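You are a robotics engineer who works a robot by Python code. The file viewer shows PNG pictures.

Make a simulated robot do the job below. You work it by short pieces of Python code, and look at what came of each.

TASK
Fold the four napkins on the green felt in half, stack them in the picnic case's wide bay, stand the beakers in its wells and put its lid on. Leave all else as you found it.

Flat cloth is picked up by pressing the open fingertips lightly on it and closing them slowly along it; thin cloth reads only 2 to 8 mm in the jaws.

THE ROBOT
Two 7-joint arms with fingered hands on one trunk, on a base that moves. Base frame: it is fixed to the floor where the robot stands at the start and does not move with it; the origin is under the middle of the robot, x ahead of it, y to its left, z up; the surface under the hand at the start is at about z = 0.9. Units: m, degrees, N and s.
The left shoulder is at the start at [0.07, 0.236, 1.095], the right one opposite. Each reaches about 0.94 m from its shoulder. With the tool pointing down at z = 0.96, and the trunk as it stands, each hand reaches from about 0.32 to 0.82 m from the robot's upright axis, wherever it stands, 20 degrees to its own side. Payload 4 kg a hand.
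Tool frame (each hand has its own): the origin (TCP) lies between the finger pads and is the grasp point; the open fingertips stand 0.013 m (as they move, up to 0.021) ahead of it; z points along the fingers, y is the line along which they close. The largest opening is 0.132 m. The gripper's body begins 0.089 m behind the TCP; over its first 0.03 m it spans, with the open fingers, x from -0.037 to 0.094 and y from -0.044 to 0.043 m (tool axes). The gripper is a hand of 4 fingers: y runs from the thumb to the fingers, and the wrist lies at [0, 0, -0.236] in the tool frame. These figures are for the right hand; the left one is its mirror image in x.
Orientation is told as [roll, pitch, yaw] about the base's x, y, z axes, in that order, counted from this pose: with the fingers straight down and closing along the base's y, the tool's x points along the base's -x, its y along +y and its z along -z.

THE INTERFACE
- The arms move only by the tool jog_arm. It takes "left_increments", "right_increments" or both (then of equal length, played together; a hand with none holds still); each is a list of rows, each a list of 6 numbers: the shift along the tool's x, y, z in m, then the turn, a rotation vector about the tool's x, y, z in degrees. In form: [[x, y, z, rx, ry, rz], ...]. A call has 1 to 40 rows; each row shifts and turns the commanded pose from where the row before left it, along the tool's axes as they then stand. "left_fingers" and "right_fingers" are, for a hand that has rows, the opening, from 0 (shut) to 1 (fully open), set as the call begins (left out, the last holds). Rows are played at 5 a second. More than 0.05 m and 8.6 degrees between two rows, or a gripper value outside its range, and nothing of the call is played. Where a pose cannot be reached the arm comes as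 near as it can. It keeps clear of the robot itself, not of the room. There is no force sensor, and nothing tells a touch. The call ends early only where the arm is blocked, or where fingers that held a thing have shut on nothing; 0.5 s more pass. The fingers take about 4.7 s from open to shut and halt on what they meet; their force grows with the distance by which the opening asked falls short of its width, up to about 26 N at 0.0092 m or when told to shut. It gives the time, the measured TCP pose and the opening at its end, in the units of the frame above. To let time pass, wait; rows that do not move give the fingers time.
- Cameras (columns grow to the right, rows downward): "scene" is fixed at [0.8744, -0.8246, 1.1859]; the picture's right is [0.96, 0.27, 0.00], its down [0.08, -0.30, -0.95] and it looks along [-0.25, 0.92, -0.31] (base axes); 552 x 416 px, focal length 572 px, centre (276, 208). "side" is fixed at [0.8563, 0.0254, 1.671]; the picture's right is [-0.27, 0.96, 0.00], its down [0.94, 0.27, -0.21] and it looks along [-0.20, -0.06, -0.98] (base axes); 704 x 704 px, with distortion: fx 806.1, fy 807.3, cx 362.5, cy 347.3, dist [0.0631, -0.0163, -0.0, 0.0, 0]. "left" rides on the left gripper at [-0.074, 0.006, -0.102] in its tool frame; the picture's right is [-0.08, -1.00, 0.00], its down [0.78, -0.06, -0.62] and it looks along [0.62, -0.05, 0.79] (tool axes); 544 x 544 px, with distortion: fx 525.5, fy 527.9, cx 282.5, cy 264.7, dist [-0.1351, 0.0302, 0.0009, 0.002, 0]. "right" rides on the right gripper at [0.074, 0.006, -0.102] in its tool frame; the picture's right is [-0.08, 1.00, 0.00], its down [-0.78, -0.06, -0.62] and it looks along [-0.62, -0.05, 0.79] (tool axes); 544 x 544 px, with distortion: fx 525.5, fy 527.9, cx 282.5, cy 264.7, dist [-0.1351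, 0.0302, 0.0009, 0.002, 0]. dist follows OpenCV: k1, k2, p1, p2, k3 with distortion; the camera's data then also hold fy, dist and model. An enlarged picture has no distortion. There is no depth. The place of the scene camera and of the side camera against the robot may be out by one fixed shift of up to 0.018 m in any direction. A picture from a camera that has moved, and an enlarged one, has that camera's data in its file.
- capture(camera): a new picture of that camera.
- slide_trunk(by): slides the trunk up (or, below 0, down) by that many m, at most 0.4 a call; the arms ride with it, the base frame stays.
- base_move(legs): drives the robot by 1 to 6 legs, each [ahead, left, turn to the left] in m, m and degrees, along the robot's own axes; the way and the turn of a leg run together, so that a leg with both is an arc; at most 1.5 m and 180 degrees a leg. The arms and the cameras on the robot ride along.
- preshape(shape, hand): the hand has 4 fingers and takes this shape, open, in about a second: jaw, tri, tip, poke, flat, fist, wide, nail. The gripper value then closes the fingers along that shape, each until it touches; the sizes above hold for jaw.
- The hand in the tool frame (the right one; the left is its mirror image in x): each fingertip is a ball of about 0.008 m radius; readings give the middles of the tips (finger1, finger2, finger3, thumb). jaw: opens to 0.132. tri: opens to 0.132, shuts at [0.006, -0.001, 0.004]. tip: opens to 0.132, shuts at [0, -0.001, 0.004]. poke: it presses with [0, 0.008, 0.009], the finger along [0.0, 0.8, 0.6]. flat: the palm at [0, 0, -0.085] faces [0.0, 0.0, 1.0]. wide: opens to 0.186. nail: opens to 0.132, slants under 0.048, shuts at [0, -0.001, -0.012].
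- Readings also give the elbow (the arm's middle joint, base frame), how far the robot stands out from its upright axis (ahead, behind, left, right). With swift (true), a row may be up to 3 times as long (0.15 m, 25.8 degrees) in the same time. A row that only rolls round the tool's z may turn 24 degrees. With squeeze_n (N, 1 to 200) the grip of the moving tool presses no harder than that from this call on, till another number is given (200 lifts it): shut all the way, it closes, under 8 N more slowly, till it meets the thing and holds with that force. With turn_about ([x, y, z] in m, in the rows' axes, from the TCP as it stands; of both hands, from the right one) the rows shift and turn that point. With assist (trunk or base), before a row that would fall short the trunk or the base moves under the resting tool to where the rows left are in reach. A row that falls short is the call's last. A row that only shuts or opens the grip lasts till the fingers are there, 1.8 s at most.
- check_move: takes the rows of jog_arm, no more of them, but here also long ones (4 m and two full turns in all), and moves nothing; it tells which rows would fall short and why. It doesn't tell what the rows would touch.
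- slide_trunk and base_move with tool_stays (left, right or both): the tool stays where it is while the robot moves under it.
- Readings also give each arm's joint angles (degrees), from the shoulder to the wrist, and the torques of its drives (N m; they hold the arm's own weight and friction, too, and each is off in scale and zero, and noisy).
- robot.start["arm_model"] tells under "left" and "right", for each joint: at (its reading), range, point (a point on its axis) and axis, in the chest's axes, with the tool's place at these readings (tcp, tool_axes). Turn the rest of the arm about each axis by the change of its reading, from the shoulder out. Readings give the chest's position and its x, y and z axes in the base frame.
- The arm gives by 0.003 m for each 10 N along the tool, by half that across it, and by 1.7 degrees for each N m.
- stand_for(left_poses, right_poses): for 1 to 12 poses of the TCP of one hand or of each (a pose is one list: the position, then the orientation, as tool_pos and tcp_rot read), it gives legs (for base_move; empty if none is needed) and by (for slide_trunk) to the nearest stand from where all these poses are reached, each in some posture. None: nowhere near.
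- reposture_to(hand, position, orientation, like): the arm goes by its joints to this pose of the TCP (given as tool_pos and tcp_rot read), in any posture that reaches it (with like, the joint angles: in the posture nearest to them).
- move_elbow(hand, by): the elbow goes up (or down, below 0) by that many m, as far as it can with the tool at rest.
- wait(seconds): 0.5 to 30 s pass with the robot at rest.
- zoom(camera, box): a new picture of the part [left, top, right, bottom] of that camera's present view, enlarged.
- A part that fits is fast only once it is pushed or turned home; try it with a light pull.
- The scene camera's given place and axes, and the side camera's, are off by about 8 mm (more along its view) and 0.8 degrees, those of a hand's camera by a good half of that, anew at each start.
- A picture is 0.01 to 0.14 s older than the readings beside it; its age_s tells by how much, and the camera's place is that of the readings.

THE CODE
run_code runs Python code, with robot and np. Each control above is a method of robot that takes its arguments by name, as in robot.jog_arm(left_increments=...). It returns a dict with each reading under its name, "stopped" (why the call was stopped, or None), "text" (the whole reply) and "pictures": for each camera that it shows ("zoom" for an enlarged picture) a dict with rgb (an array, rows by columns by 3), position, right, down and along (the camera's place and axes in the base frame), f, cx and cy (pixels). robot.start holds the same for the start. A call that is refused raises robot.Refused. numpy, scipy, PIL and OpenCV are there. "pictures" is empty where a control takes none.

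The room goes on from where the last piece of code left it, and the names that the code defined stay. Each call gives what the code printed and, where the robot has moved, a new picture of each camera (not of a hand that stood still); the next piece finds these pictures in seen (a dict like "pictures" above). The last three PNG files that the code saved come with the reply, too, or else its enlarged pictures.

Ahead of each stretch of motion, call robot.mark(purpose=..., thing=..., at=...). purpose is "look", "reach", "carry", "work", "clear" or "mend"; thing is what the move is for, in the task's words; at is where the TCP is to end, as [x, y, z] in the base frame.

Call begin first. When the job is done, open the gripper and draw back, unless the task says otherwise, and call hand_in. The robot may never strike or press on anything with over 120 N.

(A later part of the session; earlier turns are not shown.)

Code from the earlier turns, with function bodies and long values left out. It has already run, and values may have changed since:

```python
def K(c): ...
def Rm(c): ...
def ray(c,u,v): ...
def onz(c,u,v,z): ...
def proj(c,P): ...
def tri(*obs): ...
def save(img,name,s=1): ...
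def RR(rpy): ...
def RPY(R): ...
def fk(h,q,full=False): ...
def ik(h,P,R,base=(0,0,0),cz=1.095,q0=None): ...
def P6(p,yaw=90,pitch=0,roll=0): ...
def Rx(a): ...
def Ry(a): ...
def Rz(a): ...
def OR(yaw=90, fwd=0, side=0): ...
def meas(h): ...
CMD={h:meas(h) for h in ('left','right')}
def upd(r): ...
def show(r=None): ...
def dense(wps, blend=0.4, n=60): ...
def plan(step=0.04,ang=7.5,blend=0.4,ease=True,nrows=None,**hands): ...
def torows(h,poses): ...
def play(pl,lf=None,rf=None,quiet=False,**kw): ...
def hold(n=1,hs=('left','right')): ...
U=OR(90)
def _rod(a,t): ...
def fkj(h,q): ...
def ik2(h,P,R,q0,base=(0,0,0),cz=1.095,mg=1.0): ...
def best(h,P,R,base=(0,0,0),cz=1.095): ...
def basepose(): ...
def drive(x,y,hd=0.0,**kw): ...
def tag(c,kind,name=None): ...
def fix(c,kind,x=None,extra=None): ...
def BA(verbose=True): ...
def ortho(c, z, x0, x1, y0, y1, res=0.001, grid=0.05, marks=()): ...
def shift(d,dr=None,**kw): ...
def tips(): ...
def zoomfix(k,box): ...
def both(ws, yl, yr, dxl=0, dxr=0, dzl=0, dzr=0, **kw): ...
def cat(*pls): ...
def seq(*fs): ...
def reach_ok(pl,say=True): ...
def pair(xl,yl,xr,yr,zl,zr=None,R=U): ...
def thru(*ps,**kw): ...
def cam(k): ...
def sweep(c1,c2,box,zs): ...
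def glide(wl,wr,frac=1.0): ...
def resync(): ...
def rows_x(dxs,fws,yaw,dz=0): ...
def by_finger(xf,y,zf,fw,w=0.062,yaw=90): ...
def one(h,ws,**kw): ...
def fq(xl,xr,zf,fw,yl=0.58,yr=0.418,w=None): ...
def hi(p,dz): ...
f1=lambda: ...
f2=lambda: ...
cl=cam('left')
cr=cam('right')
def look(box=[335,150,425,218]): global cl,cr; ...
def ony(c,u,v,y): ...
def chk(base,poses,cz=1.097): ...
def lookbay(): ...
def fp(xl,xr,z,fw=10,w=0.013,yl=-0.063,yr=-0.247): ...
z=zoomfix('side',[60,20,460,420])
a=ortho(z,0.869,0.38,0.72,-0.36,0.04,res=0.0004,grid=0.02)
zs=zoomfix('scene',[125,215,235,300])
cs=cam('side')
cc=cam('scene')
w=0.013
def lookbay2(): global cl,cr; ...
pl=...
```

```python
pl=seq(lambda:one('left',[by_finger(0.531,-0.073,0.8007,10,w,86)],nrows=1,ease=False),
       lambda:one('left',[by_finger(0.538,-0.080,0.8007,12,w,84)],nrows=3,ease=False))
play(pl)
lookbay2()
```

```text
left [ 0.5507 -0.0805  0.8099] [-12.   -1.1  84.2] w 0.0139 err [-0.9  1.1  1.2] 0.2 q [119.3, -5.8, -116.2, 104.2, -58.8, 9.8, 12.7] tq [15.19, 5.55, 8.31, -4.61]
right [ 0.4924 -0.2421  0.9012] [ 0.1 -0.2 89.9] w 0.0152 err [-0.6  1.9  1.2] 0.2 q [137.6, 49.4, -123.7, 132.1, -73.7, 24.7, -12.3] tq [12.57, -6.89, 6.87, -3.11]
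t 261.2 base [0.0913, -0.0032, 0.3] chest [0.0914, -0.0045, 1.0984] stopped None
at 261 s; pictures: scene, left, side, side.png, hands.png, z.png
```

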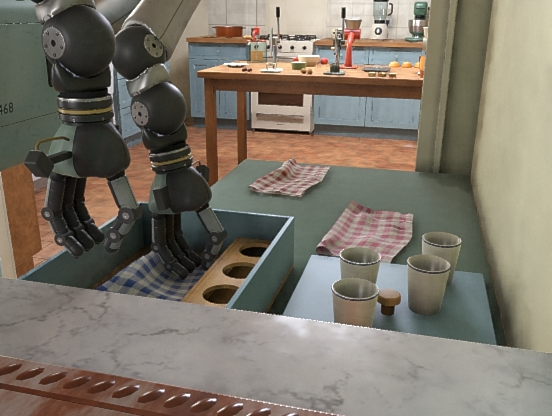

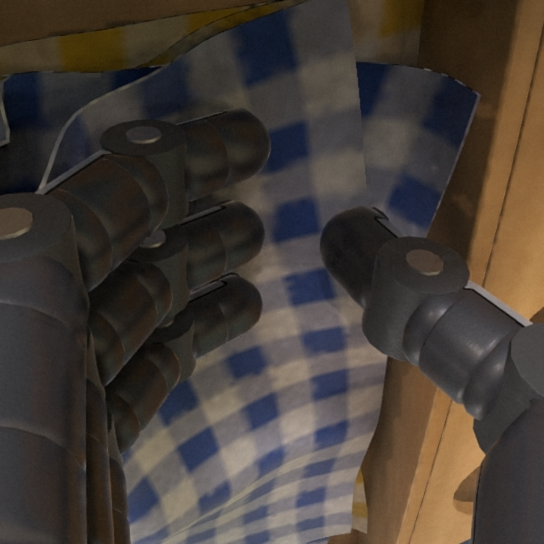

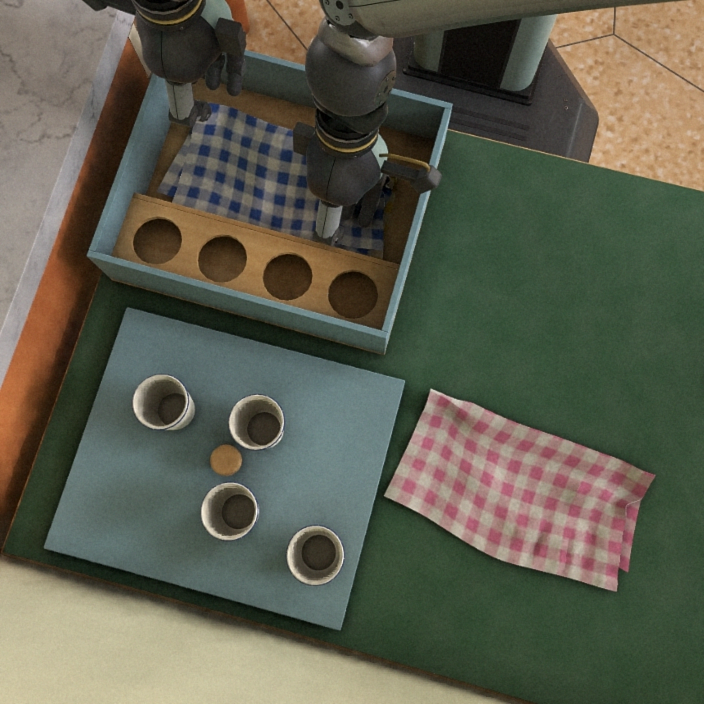

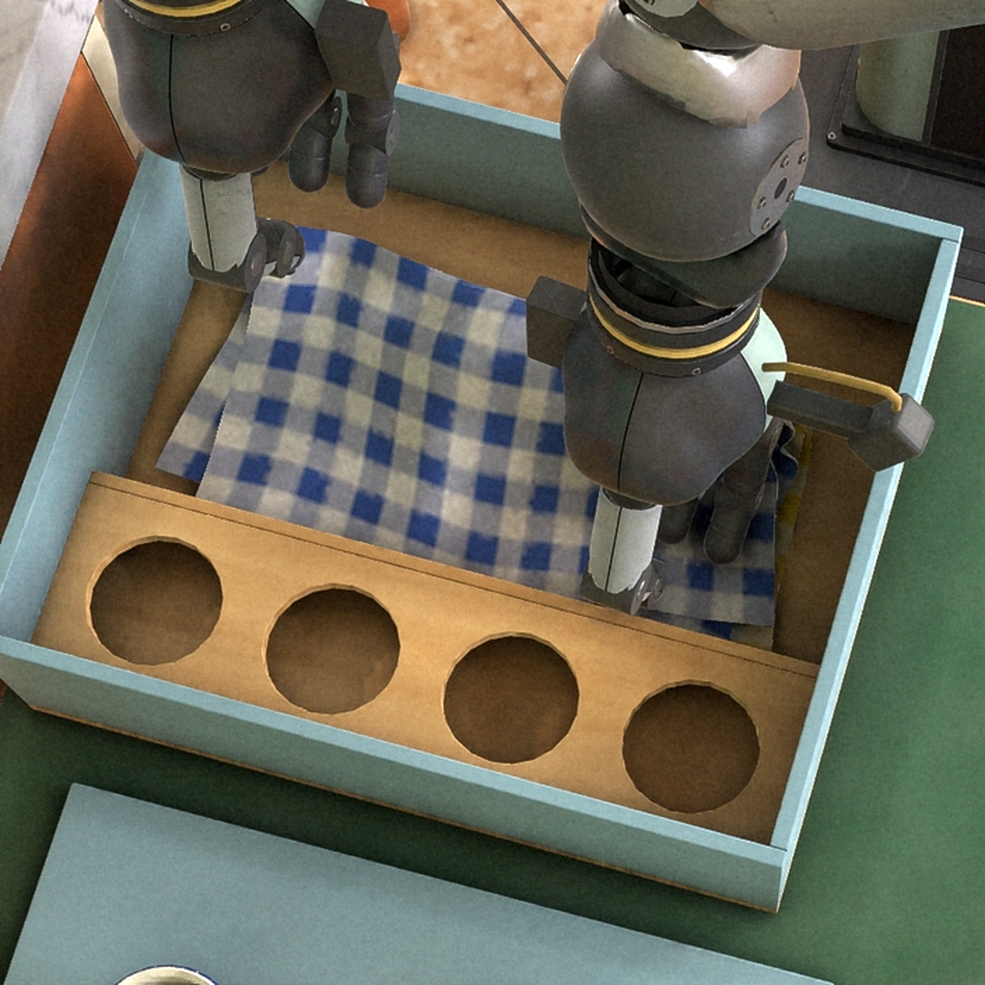

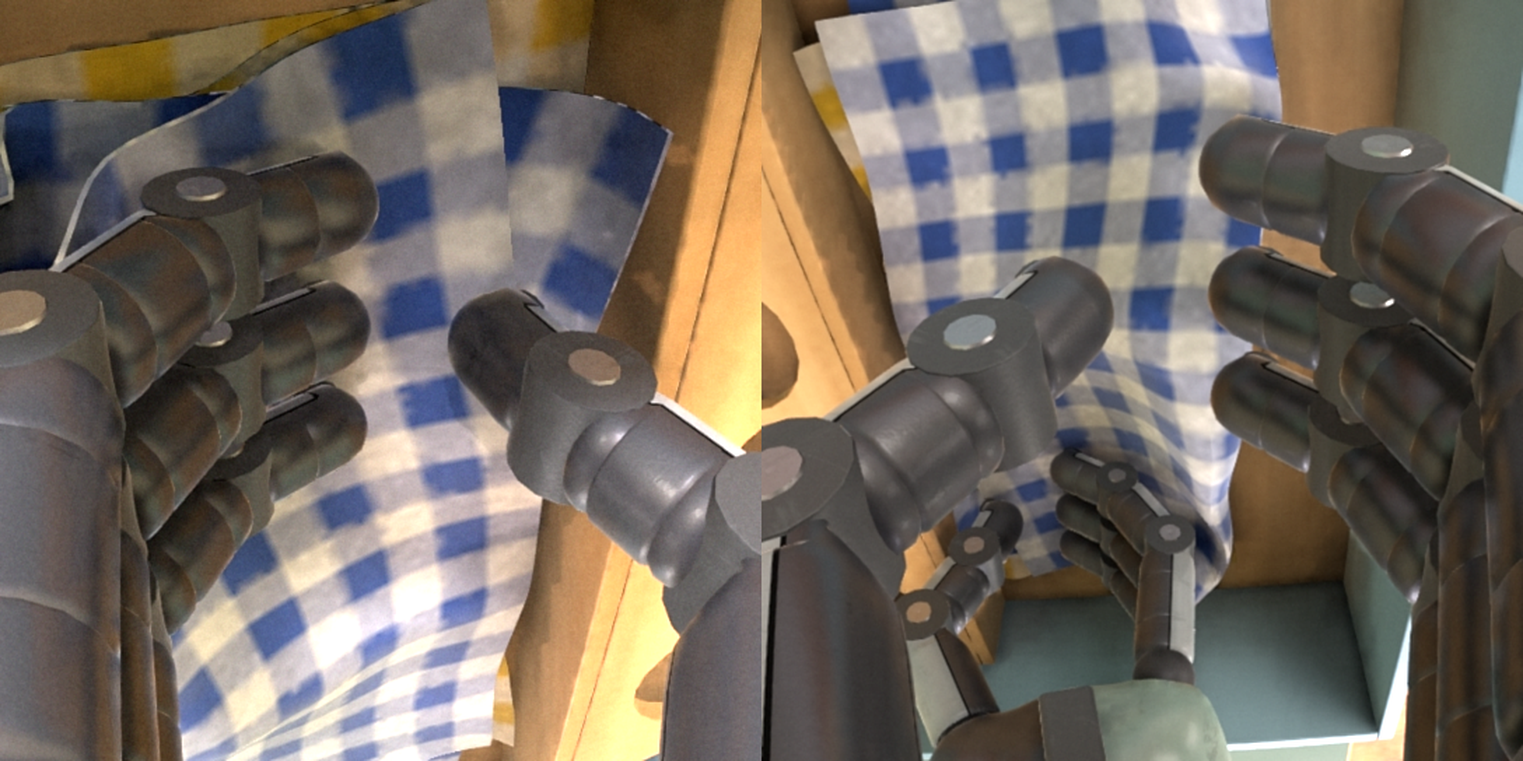

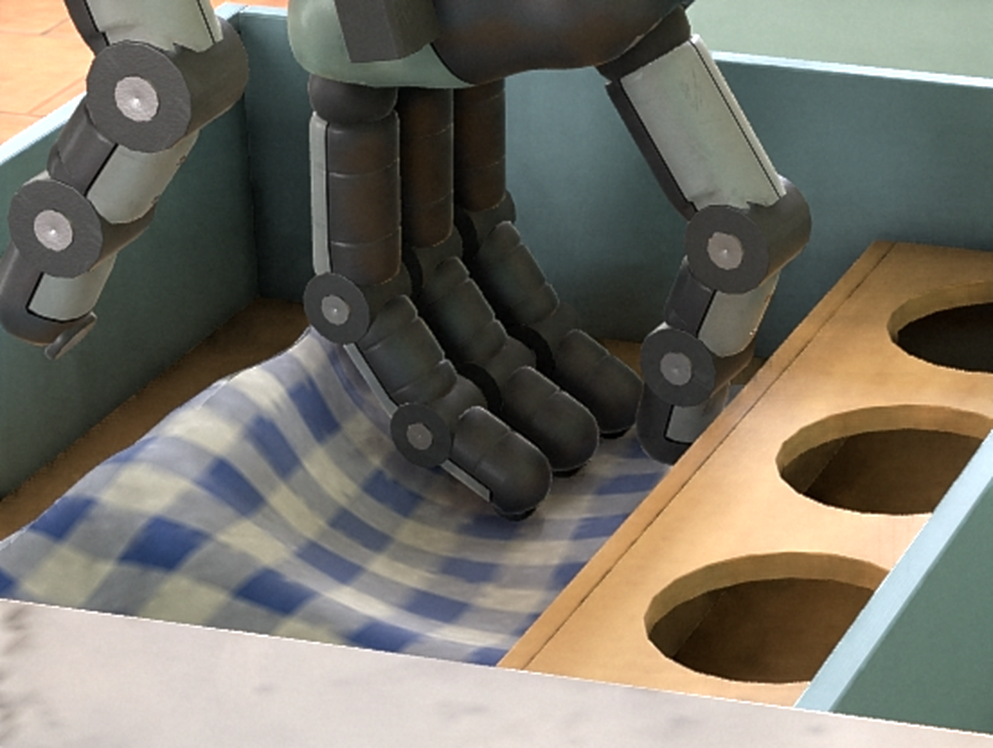

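```python
pl=one('left',[by_finger(0.5465,-0.089,0.8010,20,w,82)],nrows=4,ease=False)
play(pl)
lookbay2()
```

```text
left [ 0.5572 -0.0908  0.8119] [-19.8  -2.6  82.5] w 0.0145 err [-1.5  0.3  1.1] 0.1 q [121.3, -9.6, -117.0, 106.4, -59.1, 2.8, 16.0] tq [14.73, 6.4, 7.68, -4.66]
right [ 0.4923 -0.2422  0.9011] [ 0.1 -0.2 89.9] w 0.0152 err [-0.7  1.8  1.1] 0.2 q [137.5, 49.4, -123.7, 132.1, -73.6, 24.6, -12.3] tq [12.9, -6.72, 7.19, -3.21]
t 262.4 base [0.0913, -0.0032, 0.3] chest [0.0914, -0.0047, 1.0986] stopped None
at 262 s; pictures: scene, left, side, side.png, hands.png, z.png
```

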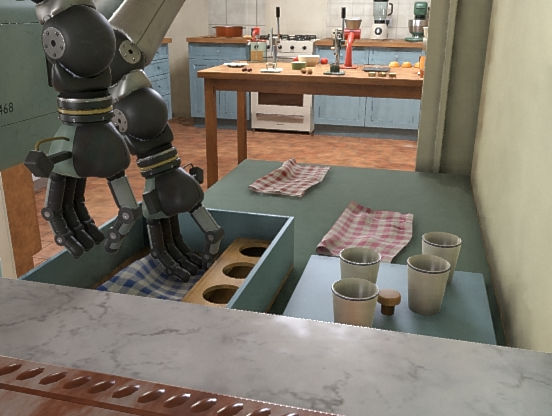

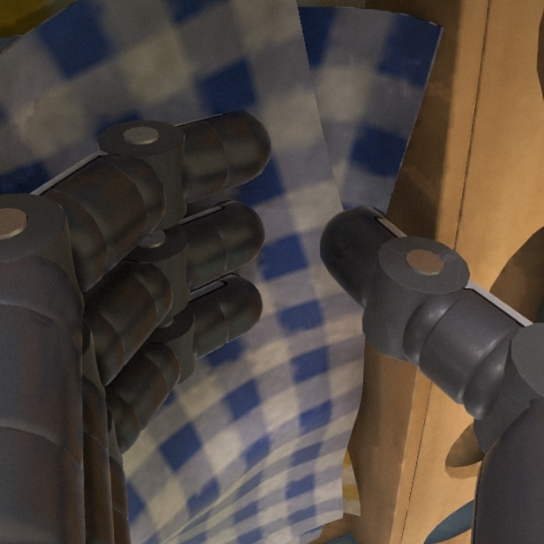

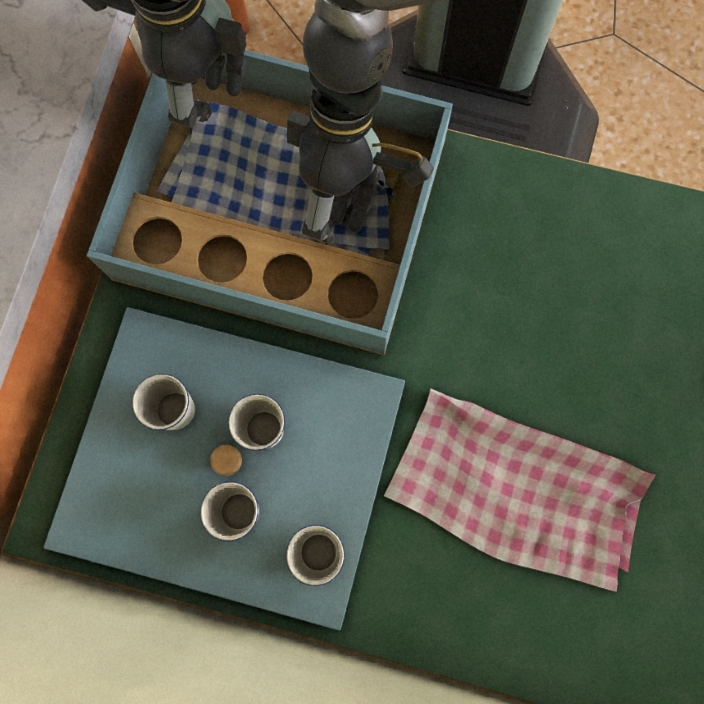

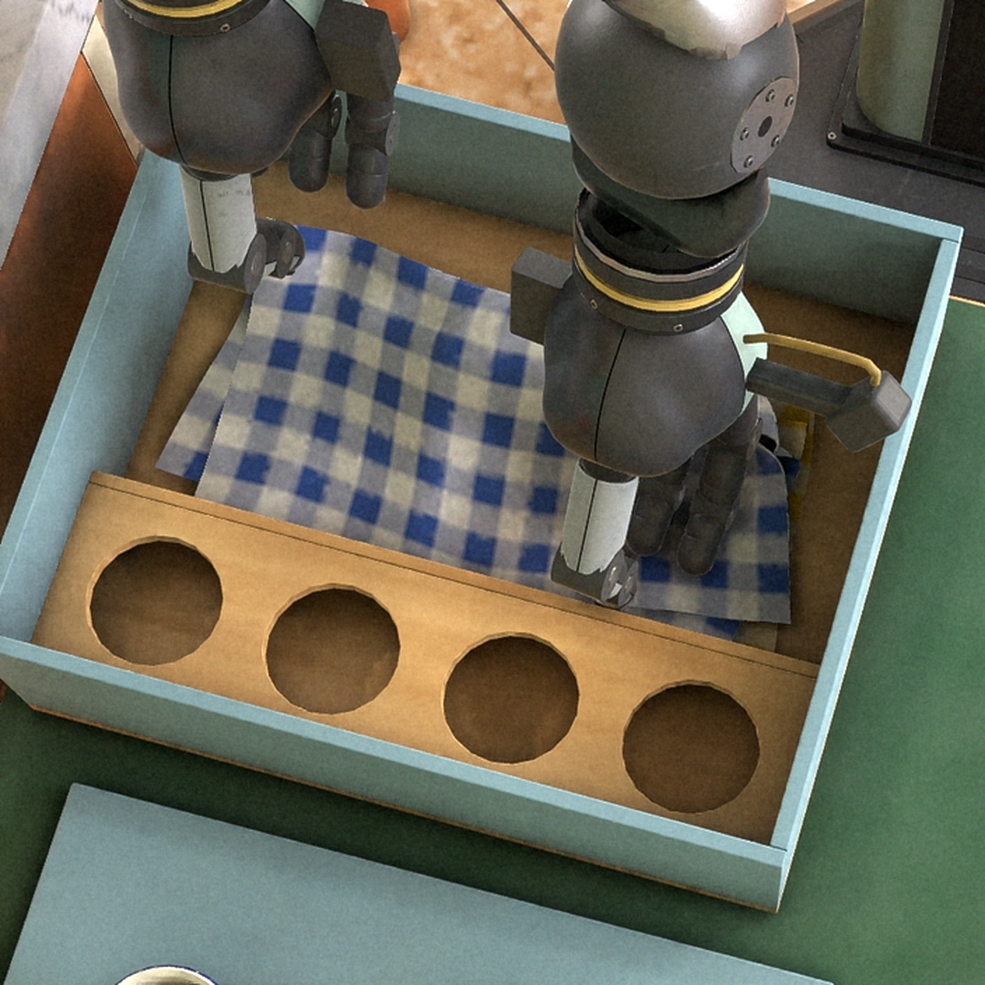

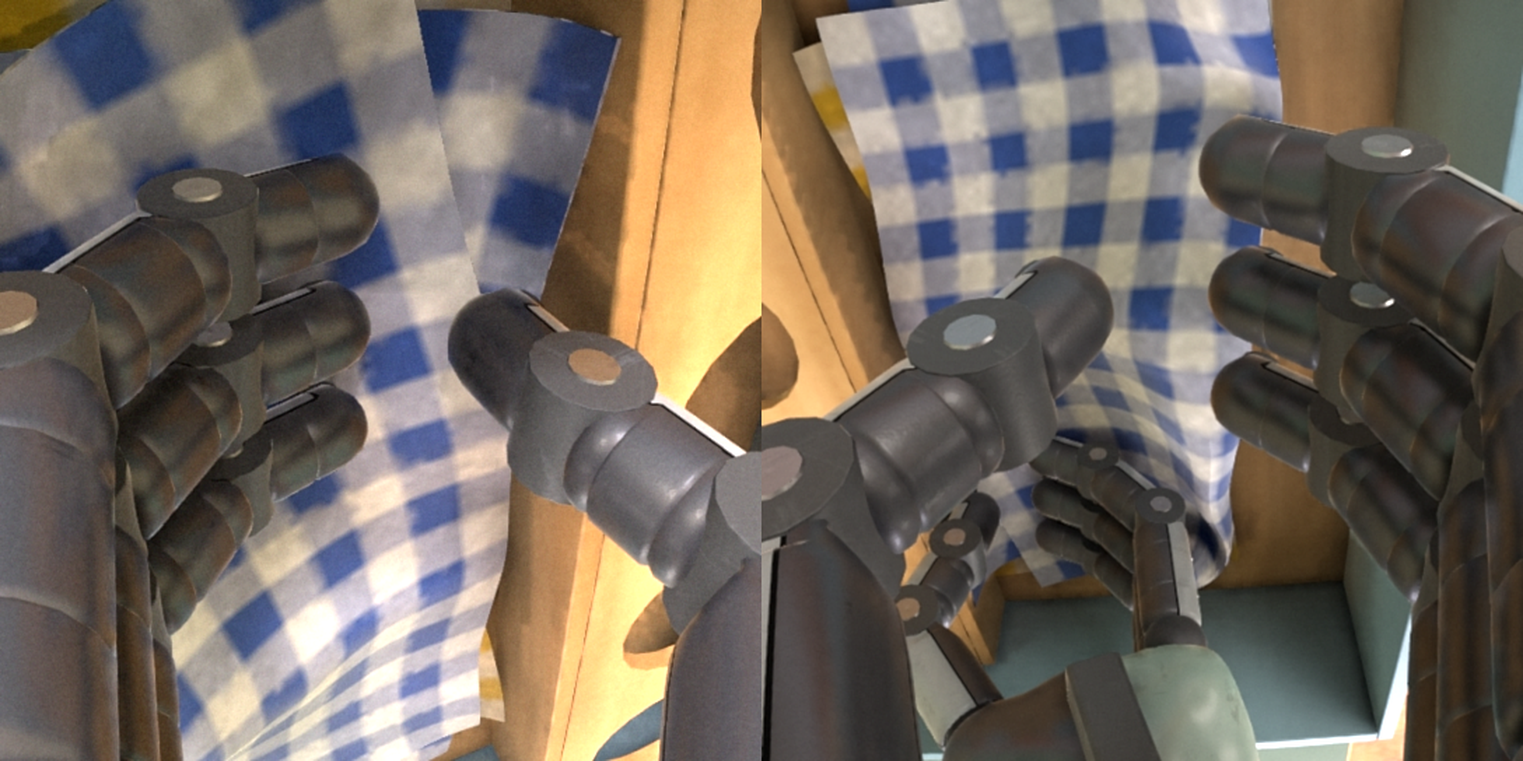

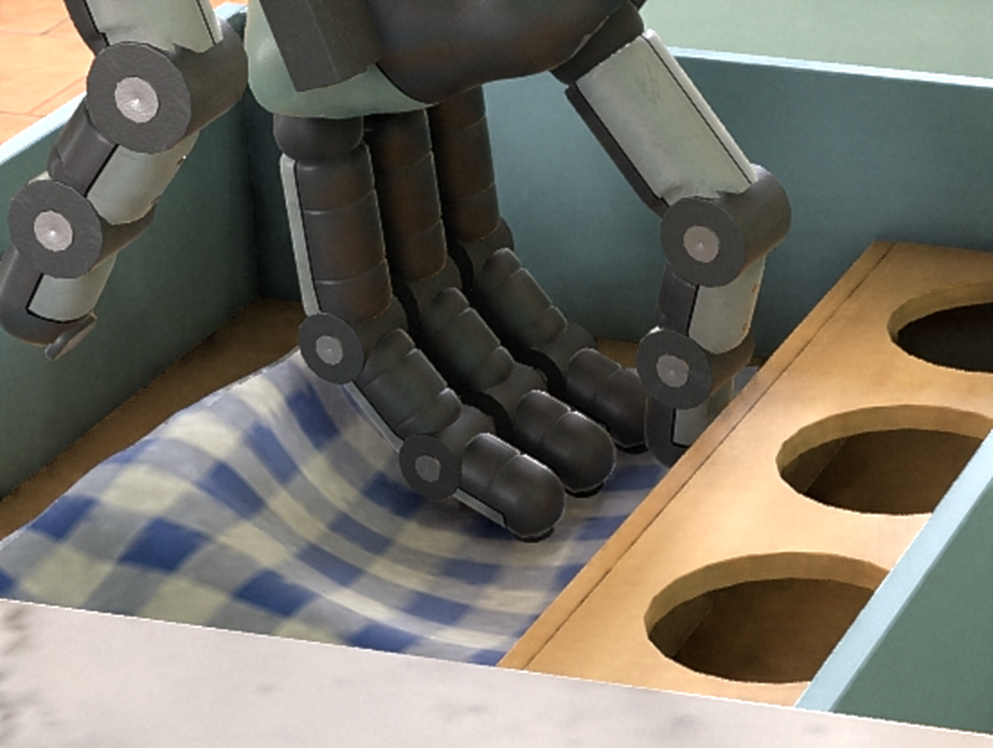

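```python
robot.mark(purpose='clear',thing='blue napkin',at=[0.52,-0.075,0.90])
P,R=CMD['left']
pl=one('left',[(P+np.array([-0.004,0,0.02]),R),([0.515,-0.07,0.90],U)],step=0.035)
play(pl)
lookbay2()
cs=cam('side')
a=ortho(zoomfix('side',[100,20,460,380]),0.80,0.42,0.62,-0.32,0.0,res=0.0003,grid=0.02)
b=ortho(cl,0.80,0.42,0.62,-0.32,0.0,res=0.0003,grid=0.02)
save(np.clip(np.vstack([a*1.3,b*1.5]),0,255),'side.png',1.0)
```

```text
left [ 0.514  -0.0695  0.9012] [ 0.   0.3 90. ] w 0.0145 err [-1.   0.5  1.2] 0.3 q [126.3, 0.8, -108.2, 103.6, -63.5, 30.9, 14.1] tq [15.25, 5.4, 8.22, -5.41]
right [ 0.4923 -0.2422  0.9008] [ 0.1 -0.2 89.9] w 0.0152 err [-0.7  1.8  0.8] 0.2 q [137.7, 49.5, -123.7, 132.1, -73.7, 24.8, -12.4] tq [13.38, -6.2, 7.41, -3.49]
t 263.8 base [0.0913, -0.0032, 0.3] chest [0.0919, -0.0042, 1.0974] stopped None
at 264 s; pictures: scene, left, side, hands.png, z.png, side.png
```

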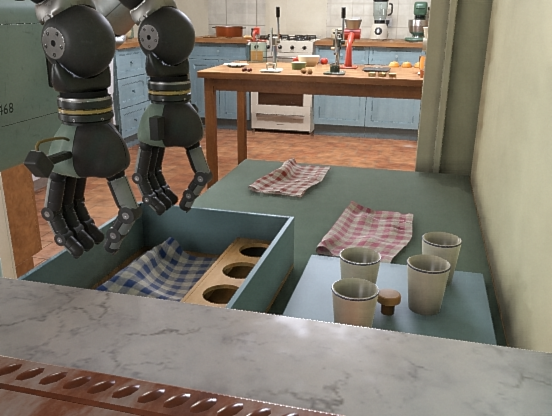

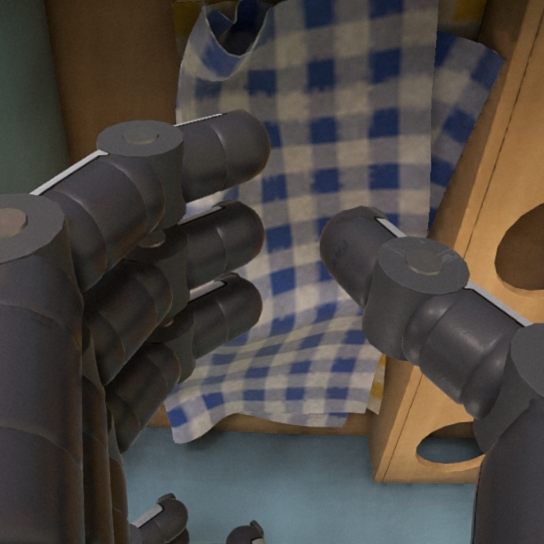

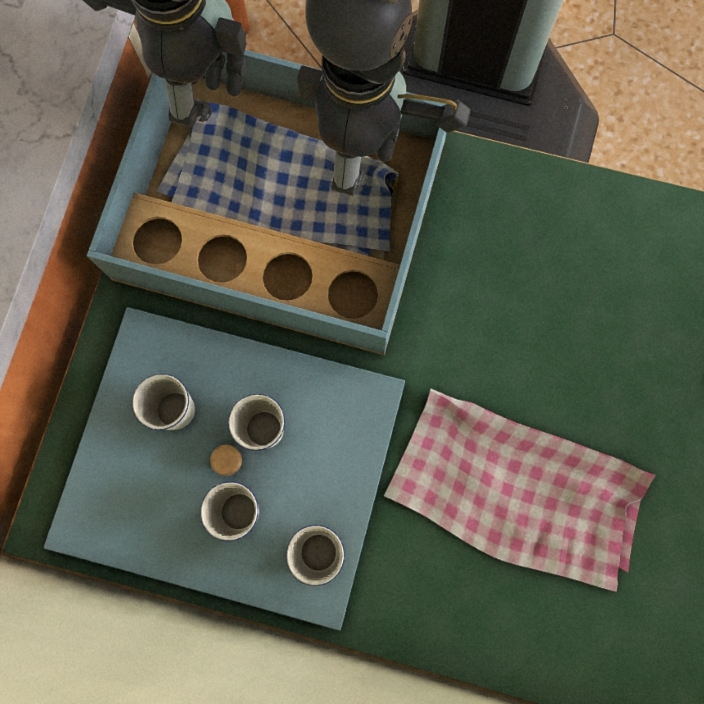

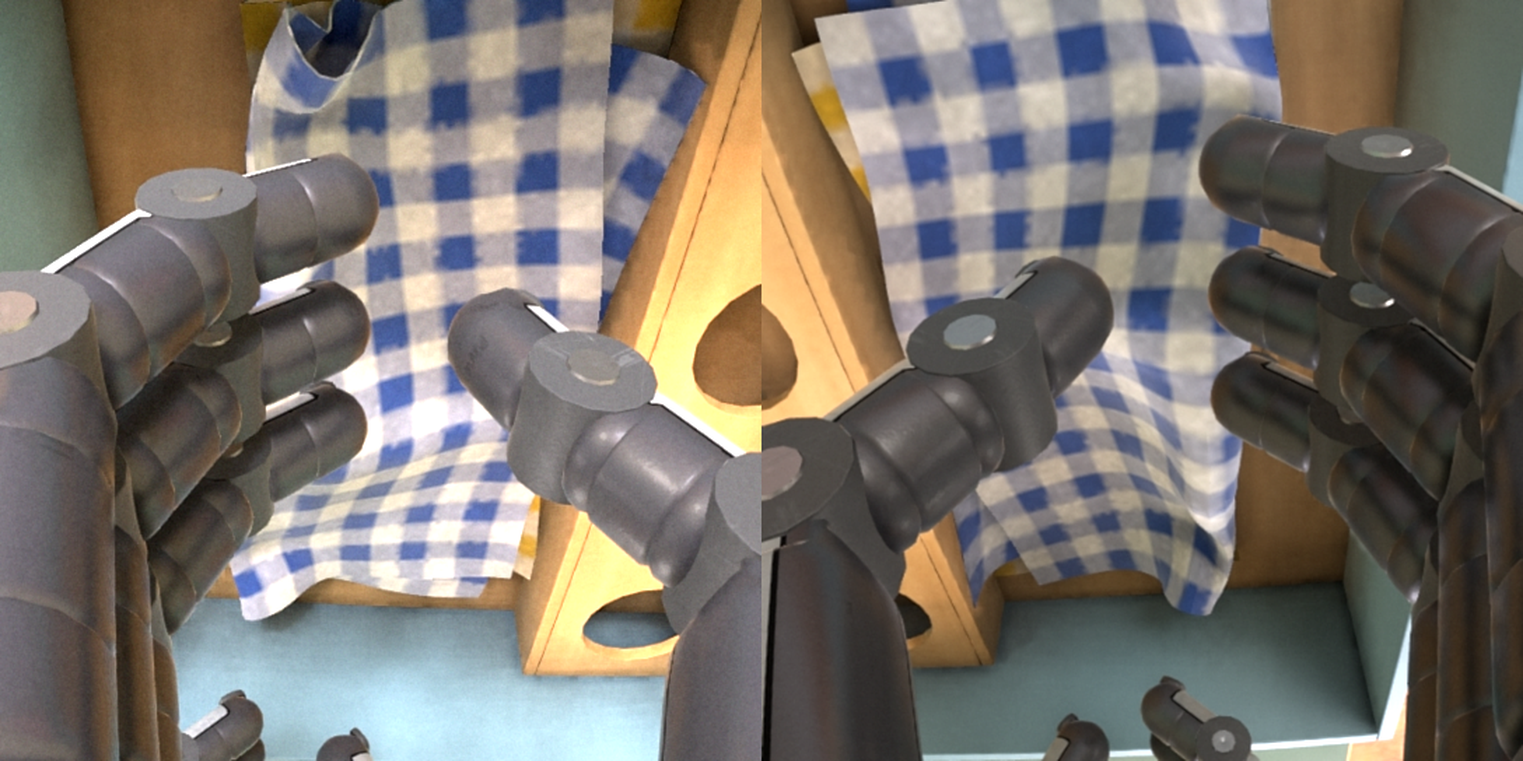

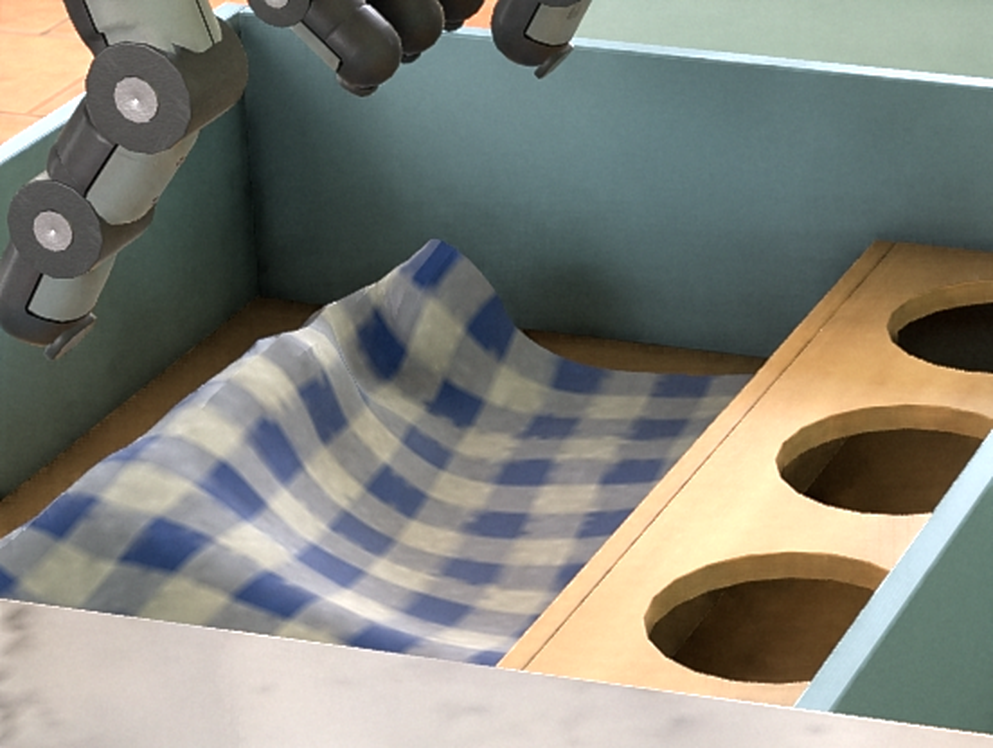

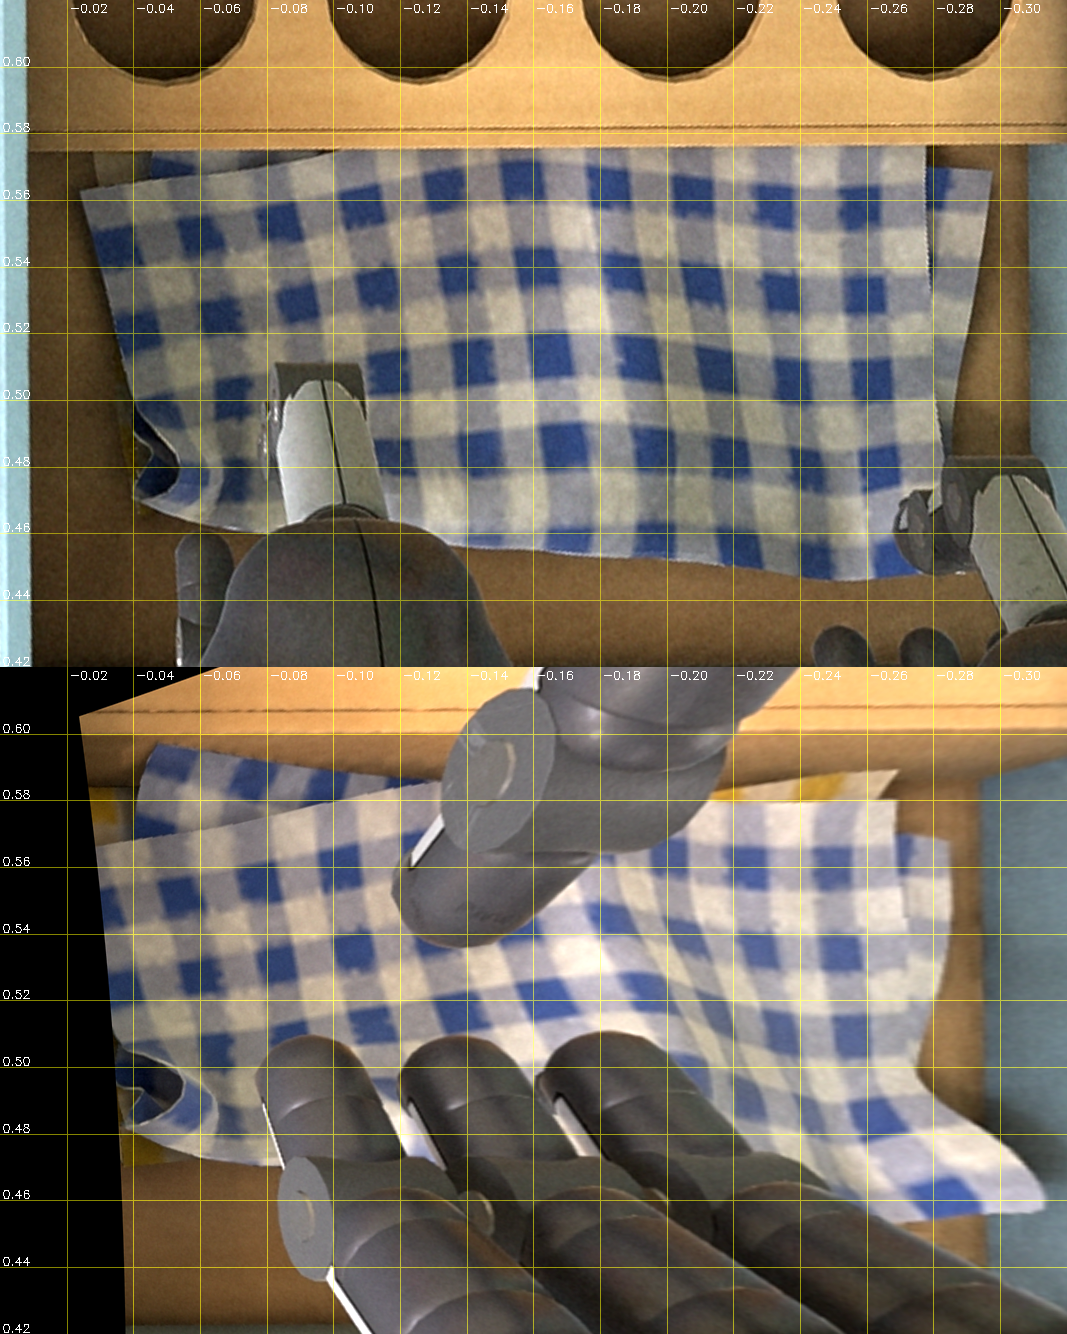

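```python
robot.mark(purpose='work',thing='blue napkin',at=[0.552,-0.078,0.809])
pl=seq(lambda:one('left',[by_finger(0.519,-0.066,0.826,11,w,88)],step=0.035),
       lambda:one('left',[by_finger(0.520,-0.066,0.8004,11,w,88)],nrows=4),
       lambda:one('left',[by_finger(0.5375,-0.077,0.8004,12,w,84)],nrows=6,ease=False))
play(pl)
lookbay2()
```

```text
left [ 0.5495 -0.0776  0.8103] [-11.9  -1.2  84.4] w 0.0139 err [-1.6  1.   1.9] 0.3 q [119.8, -5.5, -116.5, 104.8, -58.4, 10.1, 13.2] tq [15.32, 6.16, 8.33, -4.32]
right [ 0.4925 -0.2421  0.9011] [ 0.1 -0.2 89.9] w 0.0152 err [-0.5  1.9  1.1] 0.2 q [137.6, 49.4, -123.6, 132.1, -73.7, 24.8, -12.4] tq [12.69, -6.52, 7.08, -2.92]
t 266.9 base [0.0913, -0.0032, 0.3] chest [0.092, -0.0043, 1.0978] stopped None
at 267 s; pictures: scene, left, side, side.png, hands.png, z.png
```

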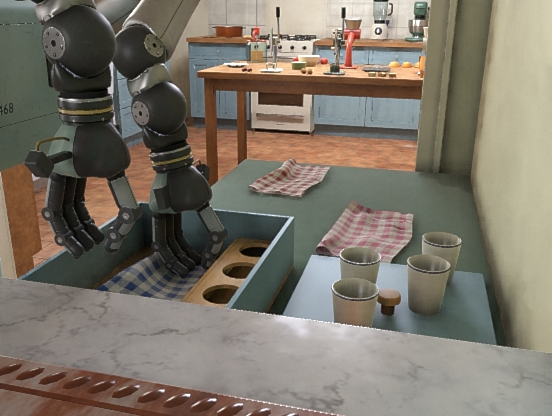

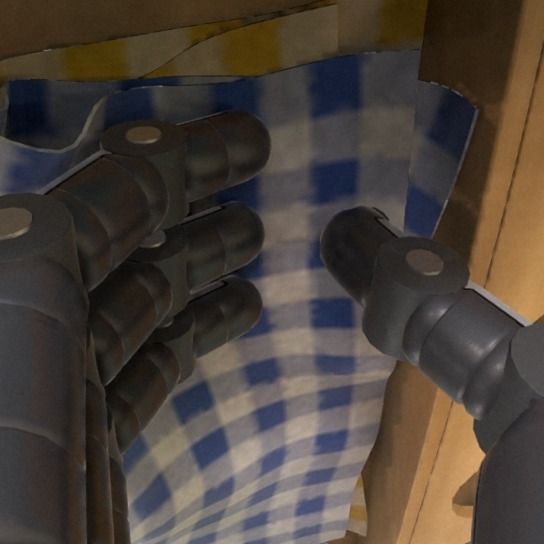

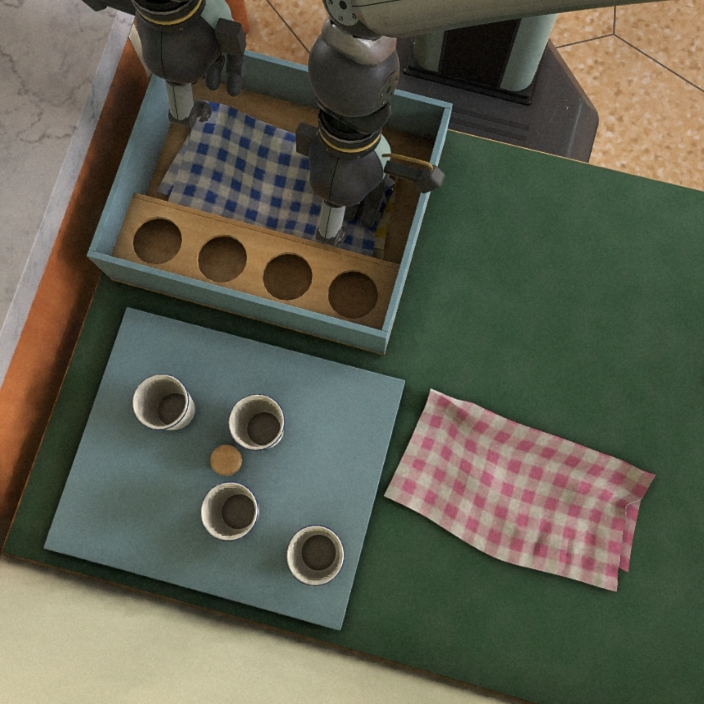

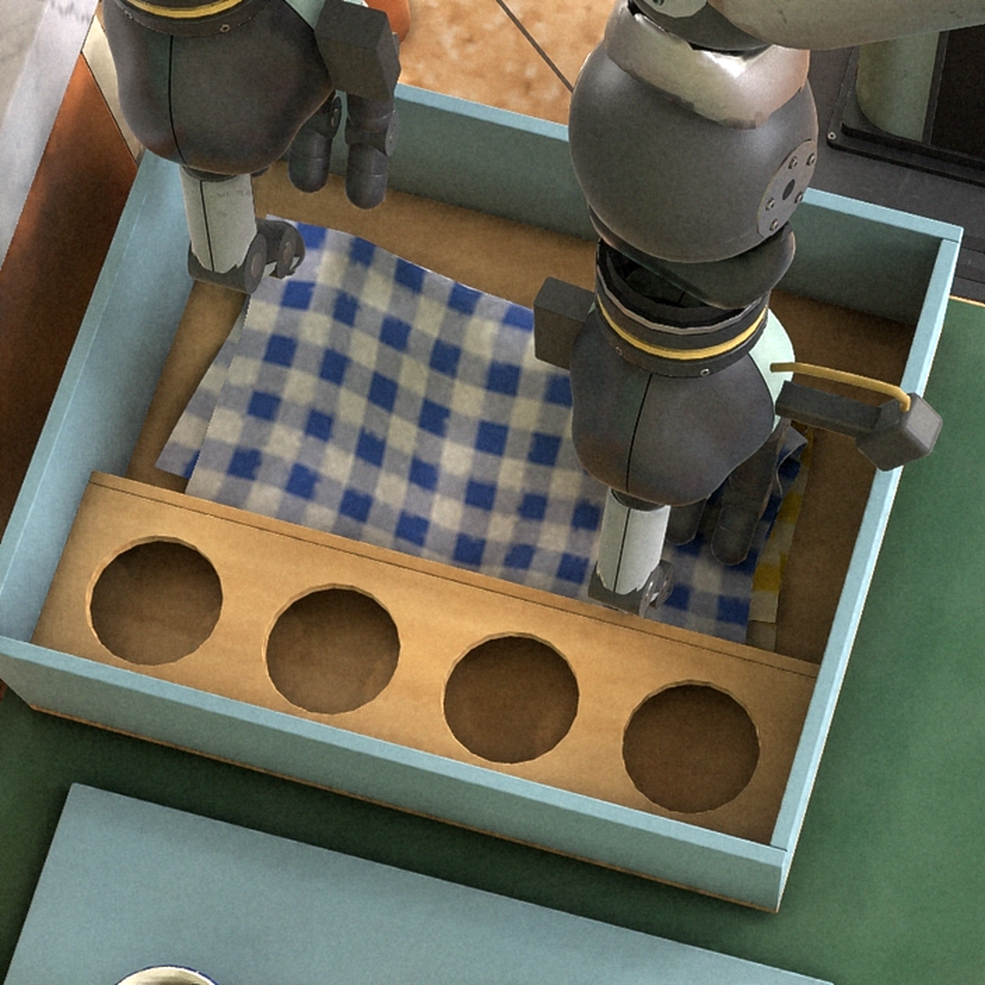

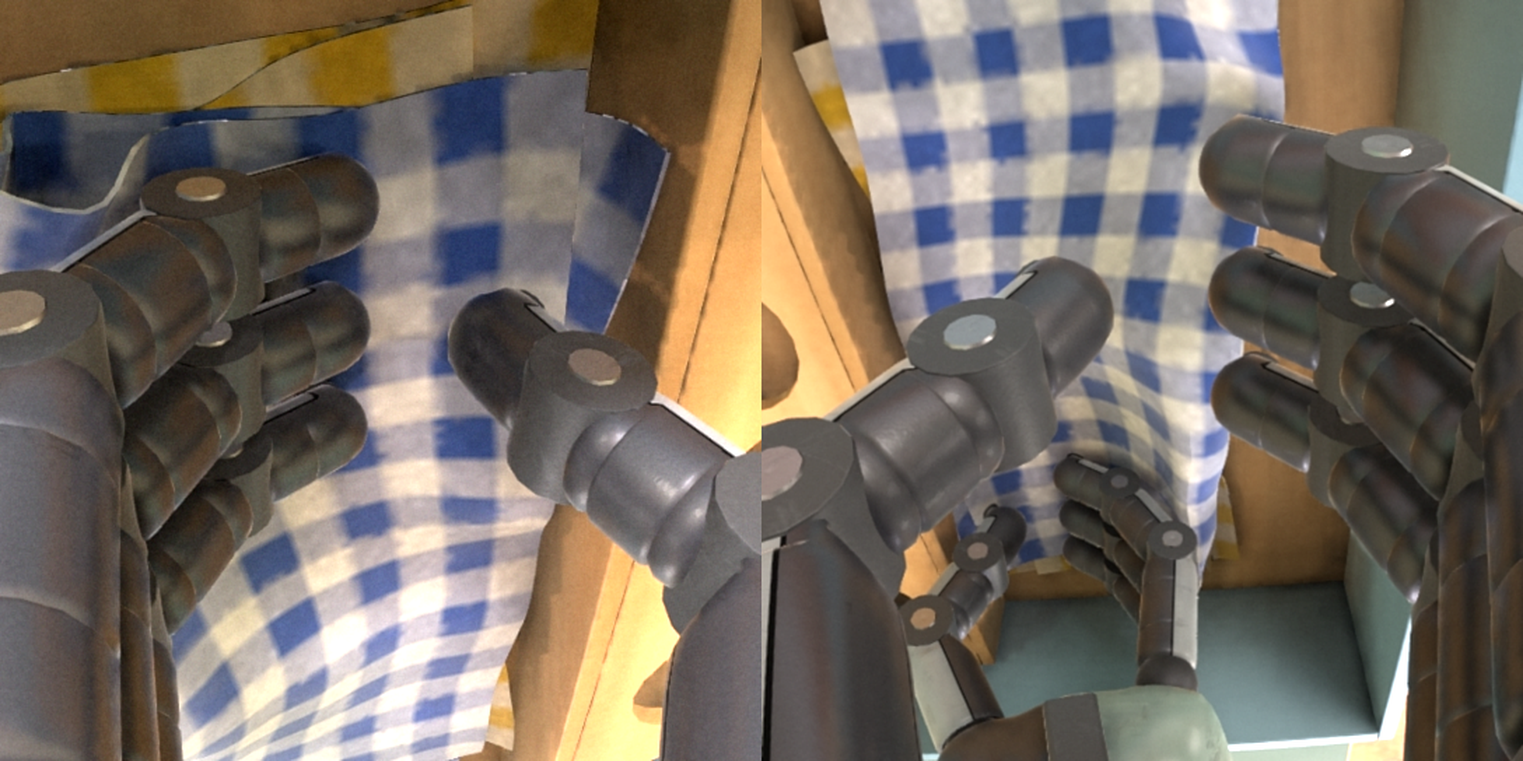

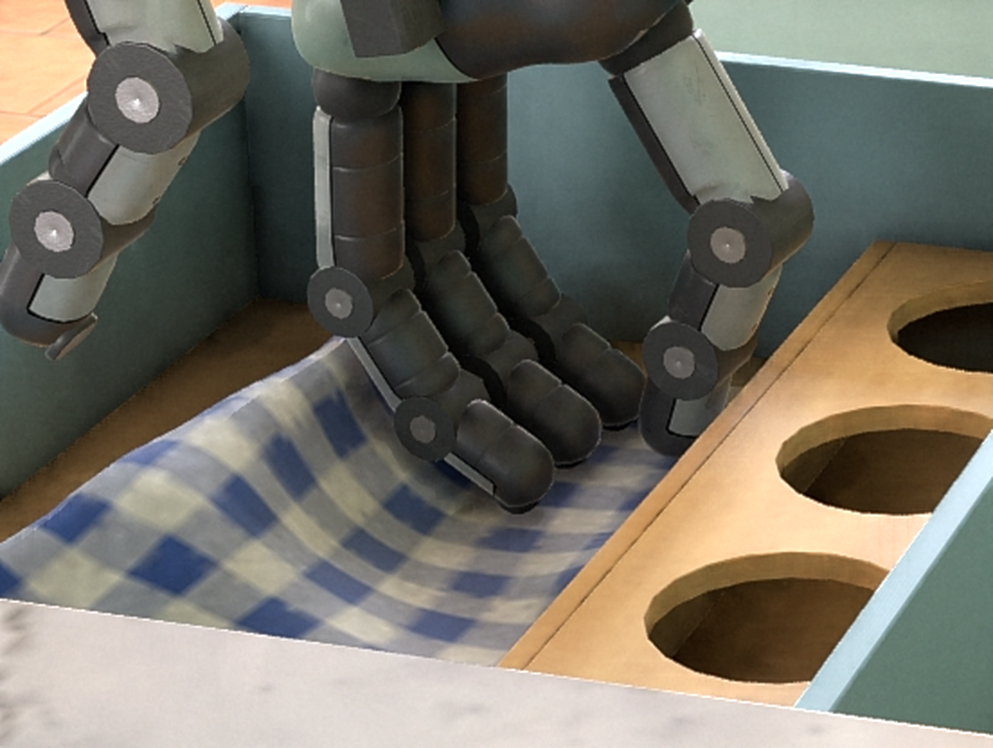

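```python
robot.mark(purpose='reach',thing='red napkin',at=[0.51,0.575,0.795])
P,R=CMD['left']
pl=seq(lambda:one('left',[(P+np.array([-0.002,0,0.02]),R),([0.53,-0.073,0.90],U)],step=0.035))
play(pl,quiet=True)
pl=thru(pair(0.525,-0.05,0.495,-0.22,0.925,0.925,U),pair(0.515,0.272,0.50,0.102,0.925,0.925,U),step=0.045,blend=0.3)
play(pl,lf=0.026/0.132,rf=0.026/0.132,quiet=True)
z=zoomfix('side',[100,20,460,380]);save(np.clip(z['rgb']*1.3,0,255),'side.png',1.4)
r=drive(0.088,0.30,0.0)
cl=cam('left');cr=cam('right')
a=ortho(cl,0.79,0.45,0.67,0.33,0.65,res=0.0003,grid=0.02)
b=ortho(cr,0.79,0.45,0.67,0.33,0.65,res=0.0003,grid=0.02)
save(np.vstack([a,b]),'o.png',1.0)
zs=zoomfix('scene',[235,140,345,220]);save(zs['rgb'],'z.png',1.8)
```

```text
left [0.5119 0.5762 0.9255] [ 0.   0.3 89.9] w 0.0271 err [-0.7 -0.4  1. ] 0.0 q [141.8, 51.1, -127.2, 125.6, -76.9, 27.8, -22.8] tq [11.16, -5.68, 9.2, -4.27]
right [0.4969 0.4065 0.9259] [ 0.1  0.  89.8] w 0.0248 err [-0.2 -0.3  0.6] 0.0 q [128.8, -4.4, -105.7, 98.9, -64.6, 35.2, 16.3] tq [15.65, 5.68, 7.06, -4.28]
t 273.8 base [0.0873, 0.2961, 0.1] chest [0.0886, 0.3028, 1.0983] stopped None
at 274 s; pictures: scene, right, left, side, side.png, o.png, z.png
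```

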